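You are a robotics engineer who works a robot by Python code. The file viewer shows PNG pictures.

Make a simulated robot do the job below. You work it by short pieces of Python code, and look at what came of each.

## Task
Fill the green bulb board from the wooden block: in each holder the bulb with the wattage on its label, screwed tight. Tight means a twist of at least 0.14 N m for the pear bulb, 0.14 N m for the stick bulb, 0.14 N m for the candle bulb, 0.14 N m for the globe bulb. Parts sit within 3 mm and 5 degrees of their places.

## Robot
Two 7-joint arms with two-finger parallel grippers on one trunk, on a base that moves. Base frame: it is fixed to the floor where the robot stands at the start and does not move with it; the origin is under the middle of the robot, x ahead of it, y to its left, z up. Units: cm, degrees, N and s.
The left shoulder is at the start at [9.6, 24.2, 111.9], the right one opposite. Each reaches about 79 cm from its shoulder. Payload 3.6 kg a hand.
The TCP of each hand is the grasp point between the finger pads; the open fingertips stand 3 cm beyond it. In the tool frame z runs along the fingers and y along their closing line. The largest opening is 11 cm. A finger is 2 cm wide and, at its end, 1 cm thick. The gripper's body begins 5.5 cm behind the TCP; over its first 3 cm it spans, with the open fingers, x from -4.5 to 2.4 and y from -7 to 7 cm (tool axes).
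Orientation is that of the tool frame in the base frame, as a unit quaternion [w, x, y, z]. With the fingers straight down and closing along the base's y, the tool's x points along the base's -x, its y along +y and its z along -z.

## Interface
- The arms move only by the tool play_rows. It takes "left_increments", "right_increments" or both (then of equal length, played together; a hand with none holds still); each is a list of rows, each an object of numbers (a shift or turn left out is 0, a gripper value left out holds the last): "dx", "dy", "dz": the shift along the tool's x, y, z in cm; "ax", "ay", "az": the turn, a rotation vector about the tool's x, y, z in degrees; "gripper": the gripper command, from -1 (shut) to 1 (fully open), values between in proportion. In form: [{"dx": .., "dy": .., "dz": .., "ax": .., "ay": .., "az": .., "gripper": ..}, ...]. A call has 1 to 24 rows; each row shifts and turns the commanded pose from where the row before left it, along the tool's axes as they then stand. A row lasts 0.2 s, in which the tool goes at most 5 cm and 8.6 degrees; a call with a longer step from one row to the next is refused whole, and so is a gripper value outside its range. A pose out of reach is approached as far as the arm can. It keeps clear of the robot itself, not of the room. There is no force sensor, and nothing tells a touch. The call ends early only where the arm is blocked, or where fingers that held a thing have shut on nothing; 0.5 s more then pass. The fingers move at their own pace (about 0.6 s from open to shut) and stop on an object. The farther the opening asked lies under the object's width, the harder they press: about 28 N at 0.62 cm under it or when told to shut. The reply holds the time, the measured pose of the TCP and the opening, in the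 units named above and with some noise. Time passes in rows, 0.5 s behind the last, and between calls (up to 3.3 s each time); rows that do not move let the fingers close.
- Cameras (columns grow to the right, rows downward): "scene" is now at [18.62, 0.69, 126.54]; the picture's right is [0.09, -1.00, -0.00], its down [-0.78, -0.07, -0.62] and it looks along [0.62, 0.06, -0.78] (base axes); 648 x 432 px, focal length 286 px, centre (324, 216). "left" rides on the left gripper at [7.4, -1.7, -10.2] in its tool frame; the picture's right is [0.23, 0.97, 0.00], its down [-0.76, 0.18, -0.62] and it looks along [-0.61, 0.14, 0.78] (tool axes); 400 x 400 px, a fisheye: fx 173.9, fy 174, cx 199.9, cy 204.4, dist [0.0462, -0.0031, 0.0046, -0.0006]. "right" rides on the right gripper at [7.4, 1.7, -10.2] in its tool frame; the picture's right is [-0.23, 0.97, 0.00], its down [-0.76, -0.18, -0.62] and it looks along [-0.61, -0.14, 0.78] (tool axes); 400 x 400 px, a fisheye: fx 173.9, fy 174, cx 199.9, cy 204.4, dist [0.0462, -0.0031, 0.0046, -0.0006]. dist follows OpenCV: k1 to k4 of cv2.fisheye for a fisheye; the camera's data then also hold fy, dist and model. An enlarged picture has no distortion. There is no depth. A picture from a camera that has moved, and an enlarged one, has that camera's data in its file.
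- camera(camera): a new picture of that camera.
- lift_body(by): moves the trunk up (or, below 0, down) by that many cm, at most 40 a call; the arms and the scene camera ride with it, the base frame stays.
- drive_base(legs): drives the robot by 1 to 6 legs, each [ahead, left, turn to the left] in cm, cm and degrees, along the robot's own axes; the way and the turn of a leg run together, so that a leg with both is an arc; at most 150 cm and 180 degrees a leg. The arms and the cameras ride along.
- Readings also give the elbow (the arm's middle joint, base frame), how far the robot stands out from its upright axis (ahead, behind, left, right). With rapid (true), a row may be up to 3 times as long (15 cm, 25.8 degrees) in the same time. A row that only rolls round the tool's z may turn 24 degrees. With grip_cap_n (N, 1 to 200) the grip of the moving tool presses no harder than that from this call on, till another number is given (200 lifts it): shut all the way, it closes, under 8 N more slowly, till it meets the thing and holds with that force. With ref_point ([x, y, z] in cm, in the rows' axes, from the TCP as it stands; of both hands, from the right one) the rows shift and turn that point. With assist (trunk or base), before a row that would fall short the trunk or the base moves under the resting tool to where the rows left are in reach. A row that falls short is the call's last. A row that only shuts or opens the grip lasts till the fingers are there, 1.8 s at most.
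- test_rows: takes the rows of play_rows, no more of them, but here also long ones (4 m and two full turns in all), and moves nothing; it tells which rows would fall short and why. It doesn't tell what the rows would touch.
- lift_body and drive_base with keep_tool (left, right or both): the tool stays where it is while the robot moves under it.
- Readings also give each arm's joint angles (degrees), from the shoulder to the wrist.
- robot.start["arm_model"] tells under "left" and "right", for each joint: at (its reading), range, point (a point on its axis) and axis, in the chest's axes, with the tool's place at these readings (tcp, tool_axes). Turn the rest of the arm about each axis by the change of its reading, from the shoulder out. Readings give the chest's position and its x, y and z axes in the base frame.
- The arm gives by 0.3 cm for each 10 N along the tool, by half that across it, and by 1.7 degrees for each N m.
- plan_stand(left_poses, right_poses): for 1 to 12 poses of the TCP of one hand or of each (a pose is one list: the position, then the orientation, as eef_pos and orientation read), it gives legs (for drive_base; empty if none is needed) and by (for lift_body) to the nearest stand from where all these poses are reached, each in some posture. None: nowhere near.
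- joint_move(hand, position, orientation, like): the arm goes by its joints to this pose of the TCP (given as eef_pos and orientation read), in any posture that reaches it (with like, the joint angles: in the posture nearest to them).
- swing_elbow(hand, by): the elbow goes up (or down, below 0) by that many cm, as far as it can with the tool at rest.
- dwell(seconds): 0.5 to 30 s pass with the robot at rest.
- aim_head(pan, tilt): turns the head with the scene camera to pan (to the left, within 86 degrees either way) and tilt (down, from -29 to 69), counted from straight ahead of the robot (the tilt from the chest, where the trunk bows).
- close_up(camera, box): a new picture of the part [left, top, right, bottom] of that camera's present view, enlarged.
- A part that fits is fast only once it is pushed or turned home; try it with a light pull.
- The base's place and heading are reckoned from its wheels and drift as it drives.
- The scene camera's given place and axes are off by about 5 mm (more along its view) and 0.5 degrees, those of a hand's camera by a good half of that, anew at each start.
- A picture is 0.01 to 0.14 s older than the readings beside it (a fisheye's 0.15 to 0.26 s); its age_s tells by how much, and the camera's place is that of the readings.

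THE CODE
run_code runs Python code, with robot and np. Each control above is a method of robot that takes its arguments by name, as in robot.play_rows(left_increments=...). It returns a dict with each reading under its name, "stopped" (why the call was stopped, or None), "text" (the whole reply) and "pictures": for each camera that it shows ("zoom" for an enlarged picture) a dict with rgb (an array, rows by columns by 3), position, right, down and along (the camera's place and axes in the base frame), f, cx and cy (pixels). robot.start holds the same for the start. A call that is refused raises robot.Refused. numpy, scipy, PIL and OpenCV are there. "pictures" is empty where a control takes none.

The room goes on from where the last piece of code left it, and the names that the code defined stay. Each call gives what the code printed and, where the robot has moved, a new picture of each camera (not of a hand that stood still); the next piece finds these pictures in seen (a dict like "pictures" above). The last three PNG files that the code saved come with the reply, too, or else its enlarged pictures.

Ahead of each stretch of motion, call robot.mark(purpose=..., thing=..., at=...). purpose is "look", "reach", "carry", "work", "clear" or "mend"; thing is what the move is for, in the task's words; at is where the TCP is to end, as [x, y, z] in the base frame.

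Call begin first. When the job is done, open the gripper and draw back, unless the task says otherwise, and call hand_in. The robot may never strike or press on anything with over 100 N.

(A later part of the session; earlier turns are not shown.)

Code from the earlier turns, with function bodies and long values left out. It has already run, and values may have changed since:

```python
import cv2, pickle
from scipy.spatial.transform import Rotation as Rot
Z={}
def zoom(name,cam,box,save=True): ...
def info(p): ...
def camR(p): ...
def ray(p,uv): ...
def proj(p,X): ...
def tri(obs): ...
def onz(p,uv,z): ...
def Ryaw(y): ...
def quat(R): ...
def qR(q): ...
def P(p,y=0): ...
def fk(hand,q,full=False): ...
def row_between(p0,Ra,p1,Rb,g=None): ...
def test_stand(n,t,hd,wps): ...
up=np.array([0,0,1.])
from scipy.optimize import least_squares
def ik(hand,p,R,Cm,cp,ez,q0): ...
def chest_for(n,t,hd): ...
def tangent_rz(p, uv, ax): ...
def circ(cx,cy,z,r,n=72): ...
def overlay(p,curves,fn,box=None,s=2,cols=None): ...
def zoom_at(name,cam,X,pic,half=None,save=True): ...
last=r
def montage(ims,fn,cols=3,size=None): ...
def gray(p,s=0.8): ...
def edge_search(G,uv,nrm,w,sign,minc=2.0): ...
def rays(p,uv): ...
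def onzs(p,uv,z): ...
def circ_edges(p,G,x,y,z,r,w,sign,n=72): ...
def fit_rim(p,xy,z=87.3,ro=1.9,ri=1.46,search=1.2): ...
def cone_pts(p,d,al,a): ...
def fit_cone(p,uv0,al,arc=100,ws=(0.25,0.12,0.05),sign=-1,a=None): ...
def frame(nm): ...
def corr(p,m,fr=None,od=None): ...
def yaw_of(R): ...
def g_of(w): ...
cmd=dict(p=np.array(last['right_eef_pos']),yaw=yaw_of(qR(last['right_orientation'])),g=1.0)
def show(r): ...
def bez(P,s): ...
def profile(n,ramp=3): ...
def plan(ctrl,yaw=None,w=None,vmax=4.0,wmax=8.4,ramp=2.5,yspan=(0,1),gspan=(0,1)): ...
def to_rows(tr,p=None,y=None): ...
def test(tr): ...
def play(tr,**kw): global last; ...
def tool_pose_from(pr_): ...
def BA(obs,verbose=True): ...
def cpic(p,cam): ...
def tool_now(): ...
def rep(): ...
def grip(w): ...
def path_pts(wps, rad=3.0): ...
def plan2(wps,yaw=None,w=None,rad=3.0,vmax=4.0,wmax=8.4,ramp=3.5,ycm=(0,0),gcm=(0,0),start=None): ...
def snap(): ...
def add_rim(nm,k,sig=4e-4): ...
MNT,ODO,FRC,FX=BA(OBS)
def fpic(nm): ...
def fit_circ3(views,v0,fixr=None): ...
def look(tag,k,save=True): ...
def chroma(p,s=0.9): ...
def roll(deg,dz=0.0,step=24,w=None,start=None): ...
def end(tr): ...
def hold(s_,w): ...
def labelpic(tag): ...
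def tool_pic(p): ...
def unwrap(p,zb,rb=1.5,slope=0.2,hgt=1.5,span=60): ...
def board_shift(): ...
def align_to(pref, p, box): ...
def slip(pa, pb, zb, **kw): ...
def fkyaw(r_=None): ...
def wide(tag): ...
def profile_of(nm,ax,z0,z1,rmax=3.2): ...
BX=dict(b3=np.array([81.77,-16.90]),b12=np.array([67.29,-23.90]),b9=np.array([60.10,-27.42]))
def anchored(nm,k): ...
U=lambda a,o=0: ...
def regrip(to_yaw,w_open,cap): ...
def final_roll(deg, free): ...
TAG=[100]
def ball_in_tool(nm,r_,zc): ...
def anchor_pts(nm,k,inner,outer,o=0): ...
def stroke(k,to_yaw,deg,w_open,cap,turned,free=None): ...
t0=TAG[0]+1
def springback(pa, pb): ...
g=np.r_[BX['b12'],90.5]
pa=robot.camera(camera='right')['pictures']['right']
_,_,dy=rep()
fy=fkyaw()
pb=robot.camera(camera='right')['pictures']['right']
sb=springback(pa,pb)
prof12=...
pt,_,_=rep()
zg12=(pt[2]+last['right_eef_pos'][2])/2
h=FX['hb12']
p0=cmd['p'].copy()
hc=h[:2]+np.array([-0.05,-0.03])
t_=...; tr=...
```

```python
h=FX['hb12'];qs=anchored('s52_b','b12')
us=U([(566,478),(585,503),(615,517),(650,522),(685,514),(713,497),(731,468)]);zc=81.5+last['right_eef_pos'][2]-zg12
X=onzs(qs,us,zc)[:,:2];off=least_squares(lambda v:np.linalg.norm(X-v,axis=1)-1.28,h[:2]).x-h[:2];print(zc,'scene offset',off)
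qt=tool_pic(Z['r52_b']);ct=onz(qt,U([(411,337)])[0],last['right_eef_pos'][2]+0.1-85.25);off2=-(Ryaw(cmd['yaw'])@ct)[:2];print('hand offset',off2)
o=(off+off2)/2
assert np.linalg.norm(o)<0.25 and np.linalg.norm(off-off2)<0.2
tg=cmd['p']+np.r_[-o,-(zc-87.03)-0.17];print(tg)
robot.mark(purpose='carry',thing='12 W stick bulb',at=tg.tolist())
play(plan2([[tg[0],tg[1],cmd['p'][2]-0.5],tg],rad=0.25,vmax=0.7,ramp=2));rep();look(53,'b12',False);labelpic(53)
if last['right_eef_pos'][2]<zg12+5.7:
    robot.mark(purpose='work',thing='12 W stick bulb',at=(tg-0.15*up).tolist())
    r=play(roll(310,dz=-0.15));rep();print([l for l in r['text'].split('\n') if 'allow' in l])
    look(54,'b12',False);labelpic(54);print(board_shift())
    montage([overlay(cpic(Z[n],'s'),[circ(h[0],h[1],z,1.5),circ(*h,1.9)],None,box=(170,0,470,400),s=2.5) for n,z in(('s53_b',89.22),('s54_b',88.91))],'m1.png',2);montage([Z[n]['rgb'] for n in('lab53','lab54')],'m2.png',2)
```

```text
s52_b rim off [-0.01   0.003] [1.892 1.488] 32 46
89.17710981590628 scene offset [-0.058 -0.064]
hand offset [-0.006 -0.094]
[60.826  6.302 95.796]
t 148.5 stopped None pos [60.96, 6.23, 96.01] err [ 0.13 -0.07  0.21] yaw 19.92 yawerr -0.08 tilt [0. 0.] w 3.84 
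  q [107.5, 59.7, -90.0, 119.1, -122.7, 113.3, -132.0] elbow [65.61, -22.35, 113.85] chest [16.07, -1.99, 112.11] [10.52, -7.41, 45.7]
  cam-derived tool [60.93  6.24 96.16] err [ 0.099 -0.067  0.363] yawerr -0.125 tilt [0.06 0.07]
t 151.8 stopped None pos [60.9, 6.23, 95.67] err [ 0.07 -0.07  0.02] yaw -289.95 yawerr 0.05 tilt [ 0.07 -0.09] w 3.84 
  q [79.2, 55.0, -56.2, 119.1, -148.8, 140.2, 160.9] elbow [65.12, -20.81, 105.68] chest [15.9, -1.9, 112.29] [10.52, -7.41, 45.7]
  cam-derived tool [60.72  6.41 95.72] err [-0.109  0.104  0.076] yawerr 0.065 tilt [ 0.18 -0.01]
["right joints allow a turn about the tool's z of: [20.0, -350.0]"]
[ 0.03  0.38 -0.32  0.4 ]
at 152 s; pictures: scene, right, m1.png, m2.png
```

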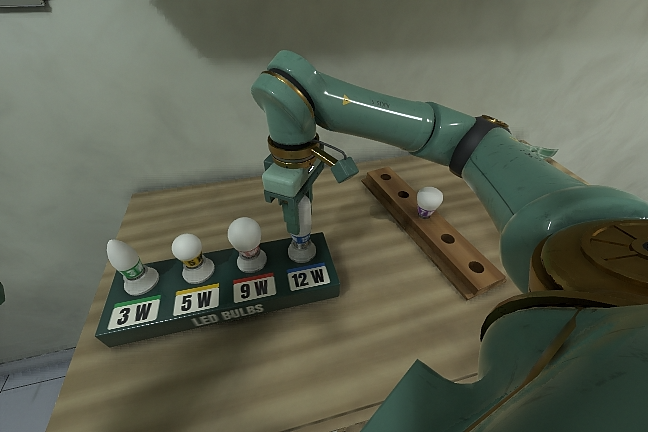

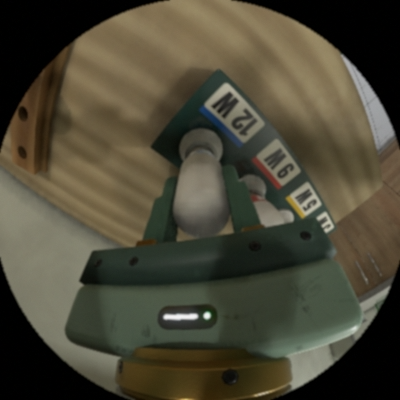

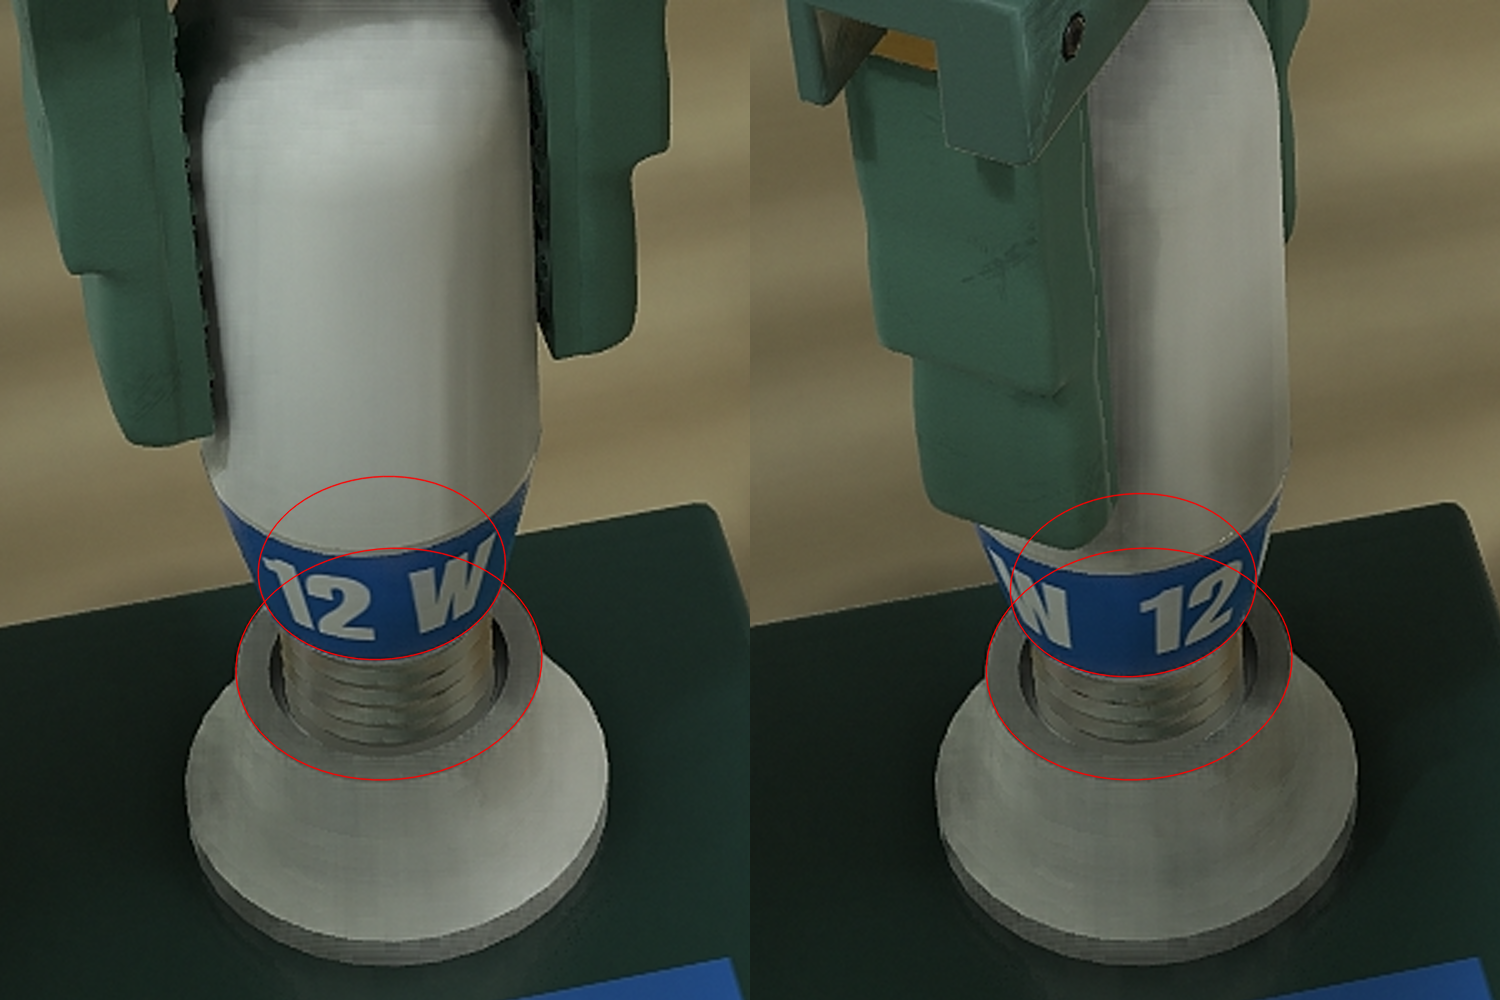

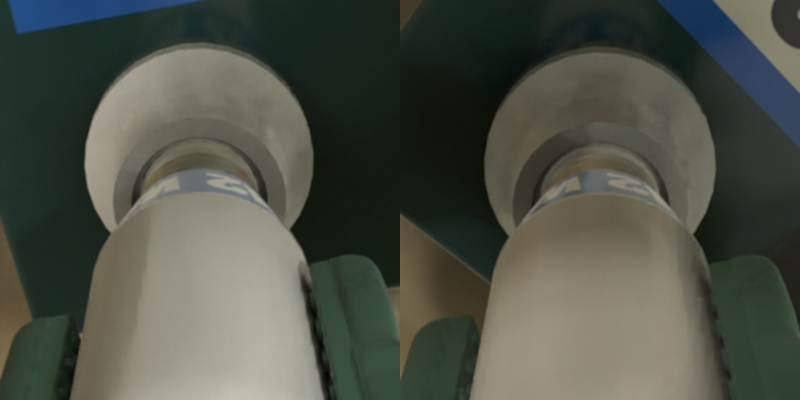

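```python
robot.mark(purpose='work',thing='12 W stick bulb',at=(cmd['p']-0.78*up).tolist())
A_=[];B_=[];turned=310;t0=TAG[0]+2
for deg,free in((266,None),(266,None),(264,238)):
    a,b_=stroke('b12',-20,deg,5.3,14,turned,free);A_.append(a);B_.append(b_);turned+=deg
    if fkyaw()>0.35:break
montage(A_+B_,'m1.png',len(A_));montage([Z['lab%d'%t]['rgb'][100:300] for t in range(t0,TAG[0]+2)],'m2.png',2)
```

```text
t 156.3 stopped None pos [60.88, 6.25, 95.65] err [ 0.05 -0.05  0.  ] yaw -19.92 yawerr 0.08 tilt [ 0.19 -0.27] w 3.85 
  q [111.0, 59.4, -95.2, 119.1, -120.4, 109.8, -90.6] elbow [65.47, -22.28, 114.56] chest [15.9, -1.89, 112.29] [10.52, -7.41, 45.7]
t 159.3 stopped None pos [60.92, 6.37, 95.48] err [0.09 0.07 0.1 ] yaw -286.26 yawerr -0.26 tilt [ 0.05 -0.25] w 3.84 
  q [80.3, 55.6, -58.2, 119.1, -146.7, 137.7, 158.9] elbow [65.04, -21.14, 105.78] chest [15.87, -1.87, 112.27] [10.51, -7.4, 45.7]
  cam-derived tool [60.87  6.49 95.42] err [0.041 0.187 0.042] yawerr -0.296 tilt [ 0.08 -0.05]
fkyaw -0.24 board [ 0.17  0.18 -0.06  0.28]
t 164.0 stopped None pos [60.92, 6.4, 95.47] err [0.09 0.1  0.09] yaw -20.04 yawerr -0.04 tilt [-0.04 -0.23] w 3.82 
  q [111.2, 59.4, -95.8, 119.0, -120.1, 109.1, -90.1] elbow [65.4, -22.44, 114.48] chest [15.91, -1.88, 112.27] [10.52, -7.4, 45.7]
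t 167.0 stopped None pos [60.91, 6.2, 95.15] err [ 0.08 -0.1   0.04] yaw -286.01 yawerr -0.01 tilt [ 0.32 -0.05] w 3.82 
  q [80.4, 55.8, -58.7, 119.6, -146.3, 136.7, 159.7] elbow [64.89, -21.19, 106.16] chest [16.06, -1.7, 112.23] [10.52, -7.4, 45.7]
  cam-derived tool [60.85  6.36 95.19] err [0.023 0.054 0.076] yawerr -0.141 tilt [0.37 0.1 ]
fkyaw -0.03 board [-0.1   0.22  0.    0.23]
t 171.3 stopped None pos [60.9, 6.21, 95.39] err [ 0.07 -0.09  0.28] yaw -19.81 yawerr 0.19 tilt [ 0.09 -0.13] w 3.91 
  q [111.0, 59.5, -95.9, 119.3, -120.2, 108.8, -90.0] elbow [65.5, -22.34, 114.16] chest [16.02, -1.71, 112.22] [10.52, -7.4, 45.7]
t 174.8 stopped None pos [60.81, 6.16, 94.98] err [-0.02 -0.14  0.11] yaw -283.56 yawerr 0.44 tilt [-0.02 -0.16] w 3.87 
  q [80.7, 55.9, -59.4, 119.3, -145.6, 136.0, 157.3] elbow [65.41, -21.41, 106.04] chest [16.06, -1.71, 112.22] [10.52, -7.41, 45.7]
  cam-derived tool [60.81  6.41 95.11] err [-0.018  0.109  0.237] yawerr 0.627 tilt [0.1  0.01]
fkyaw 0.68 board [-0.16  0.24 -0.05  0.24]
at 175 s; pictures: scene, right, m1.png, m2.png
```

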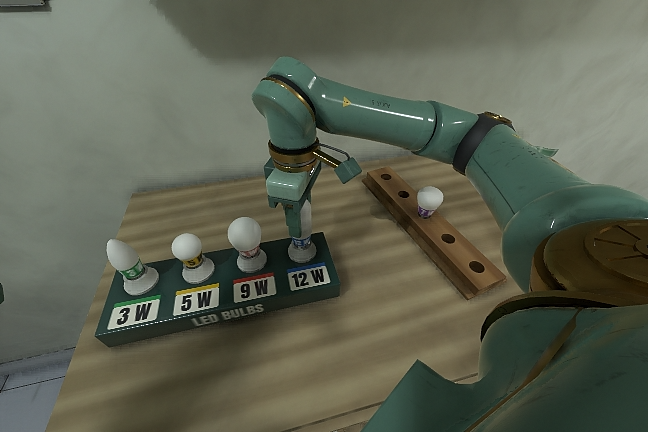

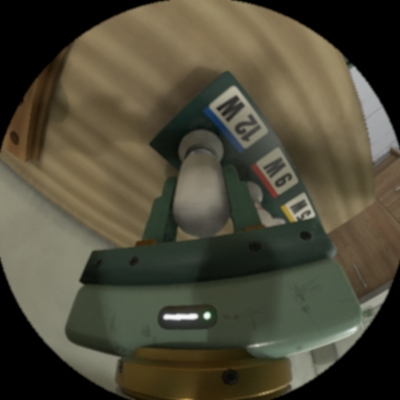

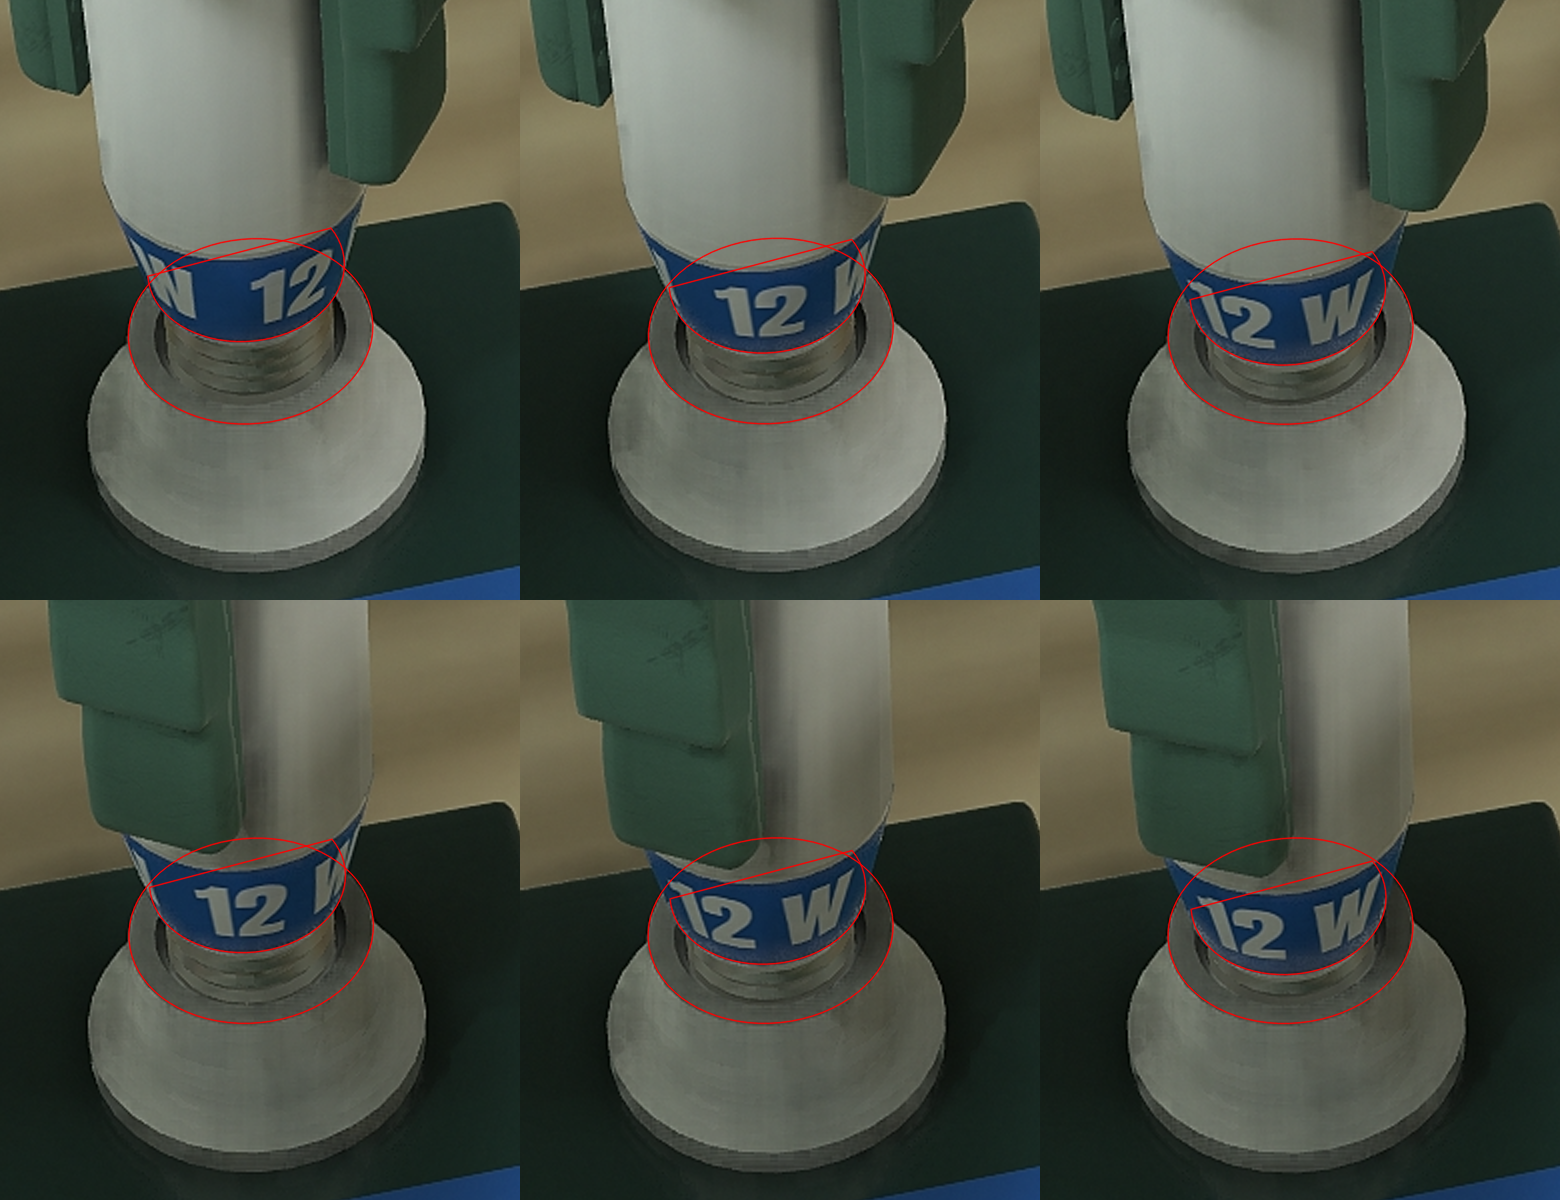

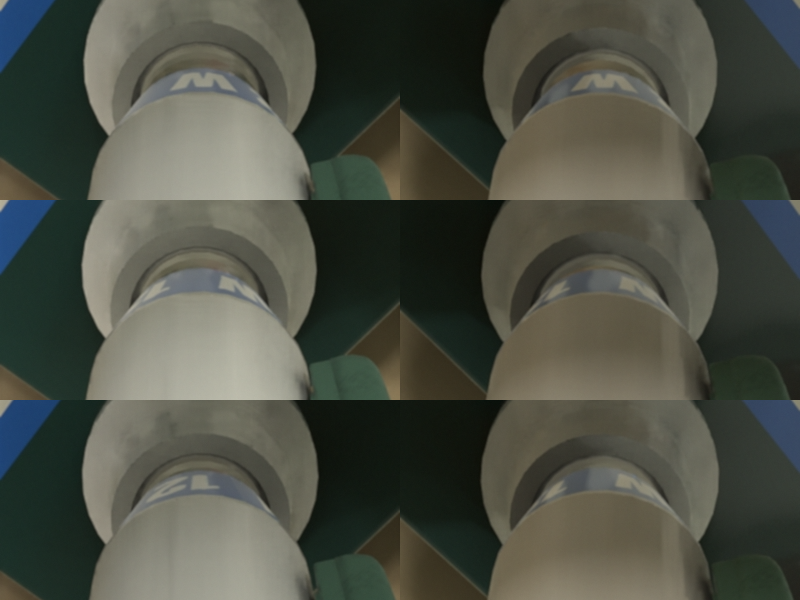

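```python
p0=cmd['p'].copy()
s_=dict(p=p0,yaw=cmd['yaw'],g=g_of(6.4))
for fin in ([54,3,106],[56,4,105],[p0[0],p0[1],105]):
    tr=plan2([[p0[0],p0[1],104.5],fin],yaw=-255,w=11,rad=[2.2],ycm=(3,0),gcm=(5,0),ramp=2.5,vmax=3,start=s_)
    t_=test(tr);print(fin,len(tr),t_)
    if t_=='every row is in reach':break
robot.mark(purpose='clear',thing='12 W stick bulb',at=[float(a) for a in fin])
play(grip(6.4));_,_,dy=rep();fy=fkyaw();print(fy)
if t_=='every row is in reach' and (dy+fy)/2<0.3:
    r=play(tr)
    PF=snap()
    zoom('f_board','scene',[90,180,350,353]);zoom('f_block','scene',[350,160,530,305])
    ims=[]
    for k in ('b3','b5','b9','b12'):
        h=FX['h'+k];zoom_at('sF_'+k,'scene',h+3.5*up,PF['scene'],half=70,save=False)
        zt,rt={'b3':(91.3,.2),'b5':(87.08,2.24),'b9':(88.13,2.72),'b12':(91.73,1.98)}[k]
        ims.append(overlay(cpic(Z['sF_'+k],'s'),[circ(h[0],h[1],88.13,1.49),circ(*h,1.9),circ(h[0],h[1],zt+4.46,rt)],None,box=(170,0,500,432),s=1.2))
    montage(ims,'m1.png',4)
```

```text
[54, 3, 106] 8 every row is in reach
t 175.4 stopped None pos [60.82, 6.25, 94.93] err [-0.01 -0.05  0.06] yaw -283.81 yawerr 0.19 tilt [ 0.05 -0.25] w 6.35 
  q [80.6, 55.9, -59.3, 119.4, -145.7, 136.0, 157.9] elbow [65.23, -21.25, 106.04] chest [16.05, -1.69, 112.22] [10.52, -7.4, 45.7]
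  cam-derived tool [60.83  6.52 95.04] err [0.003 0.213 0.174] yawerr 0.189 tilt [0.04 0.01]
0.14
t 177.4 stopped None pos [54.05, 3.04, 105.9] err [ 0.05  0.04 -0.1 ] yaw -255.05 yawerr -0.05 tilt [-0.11  0.23] w 10.78 
  q [102.5, 56.7, -61.4, 129.2, -128.7, 145.4, 138.7] elbow [65.68, -21.02, 113.5] chest [16.04, -1.71, 112.27] [10.52, -7.4, 45.7]
at 177 s; pictures: scene, right, f_board.png, f_block.png, m1.png
```

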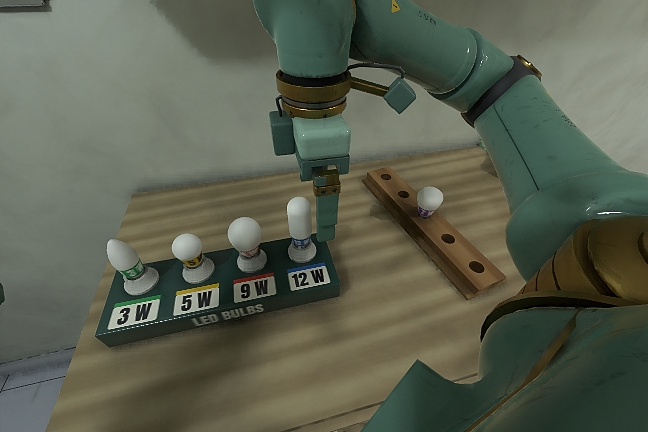

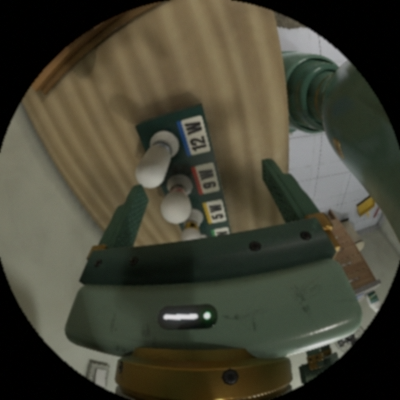

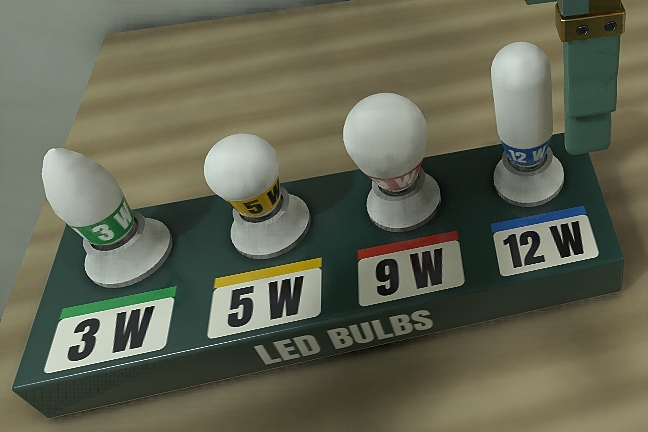

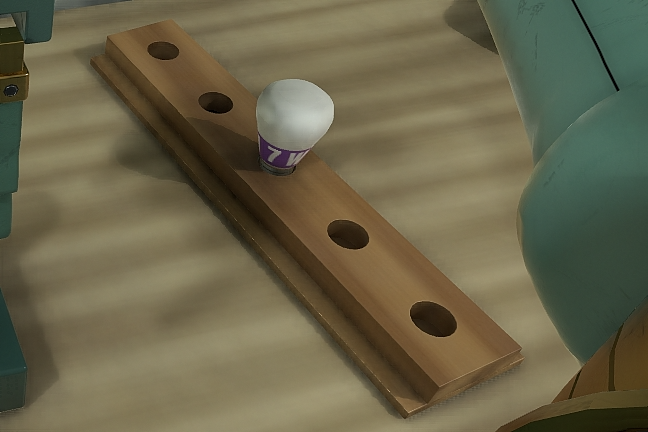

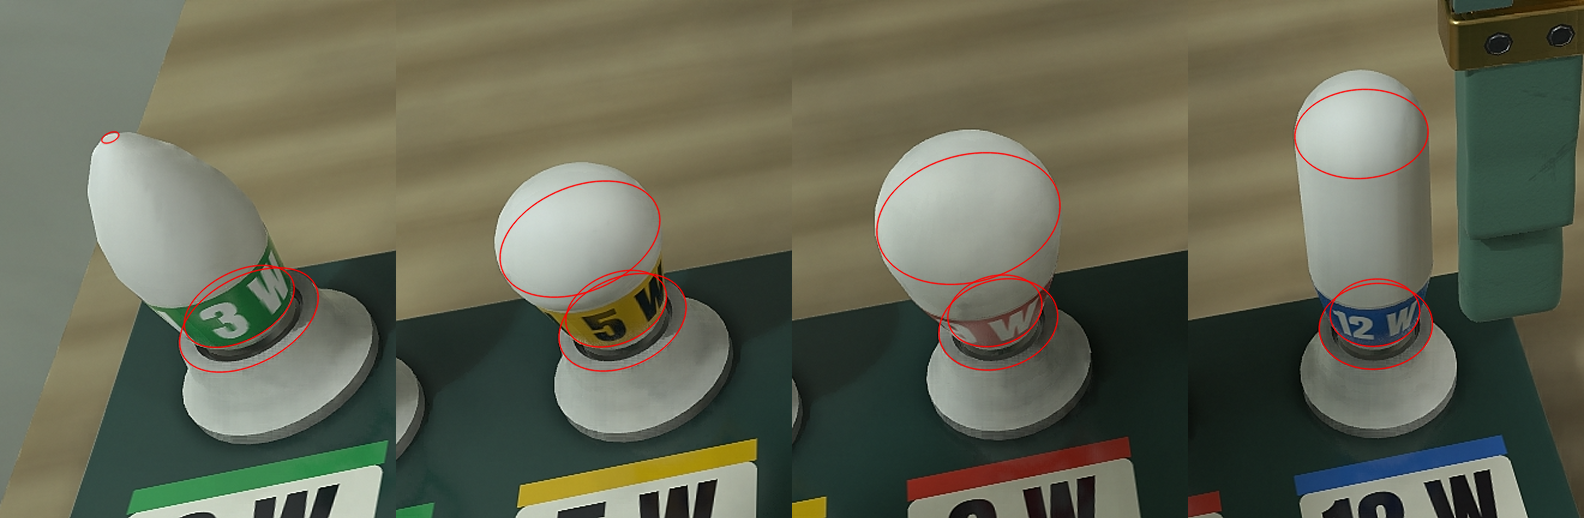

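```python
fin=[46.0,4.0,107.0]
tr=plan2([fin],vmax=3,ramp=2);t_=test(tr);print(t_)
if t_=='every row is in reach':
    robot.mark(purpose='clear',thing='green bulb board',at=fin)
    r=play(tr);print(board_shift())
```

```text
every row is in reach
t 178.8 stopped None pos [46.07, 3.8, 107.13] err [ 0.07 -0.2   0.13] yaw -255.05 yawerr -0.05 tilt [-0.18  0.14] w 10.78 
  q [101.6, 42.2, -54.8, 135.7, -125.9, 150.2, 157.5] elbow [65.48, -13.43, 113.42] chest [16.03, -1.7, 112.27] [10.52, -7.4, 45.7]
[0.08 0.24 0.56 0.35]
at 179 s; pictures: scene, right
```

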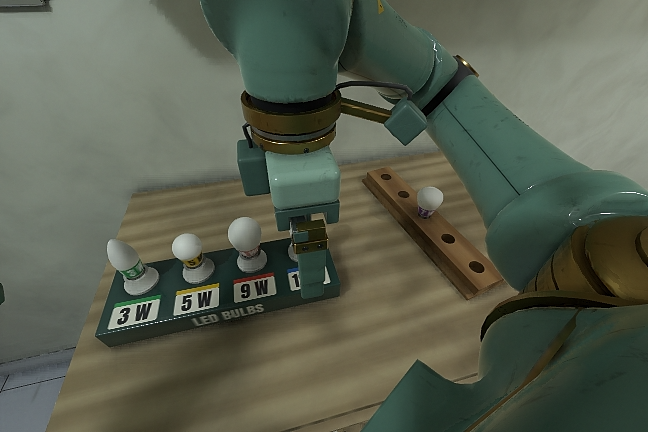

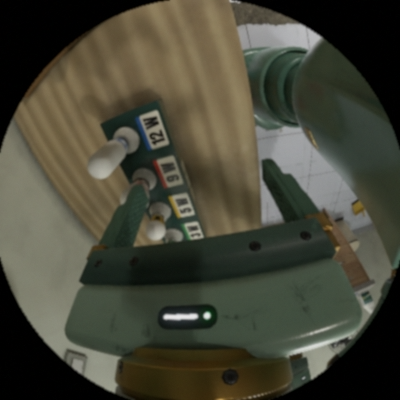

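Request:
hand_in()

```text
Handed in.
```

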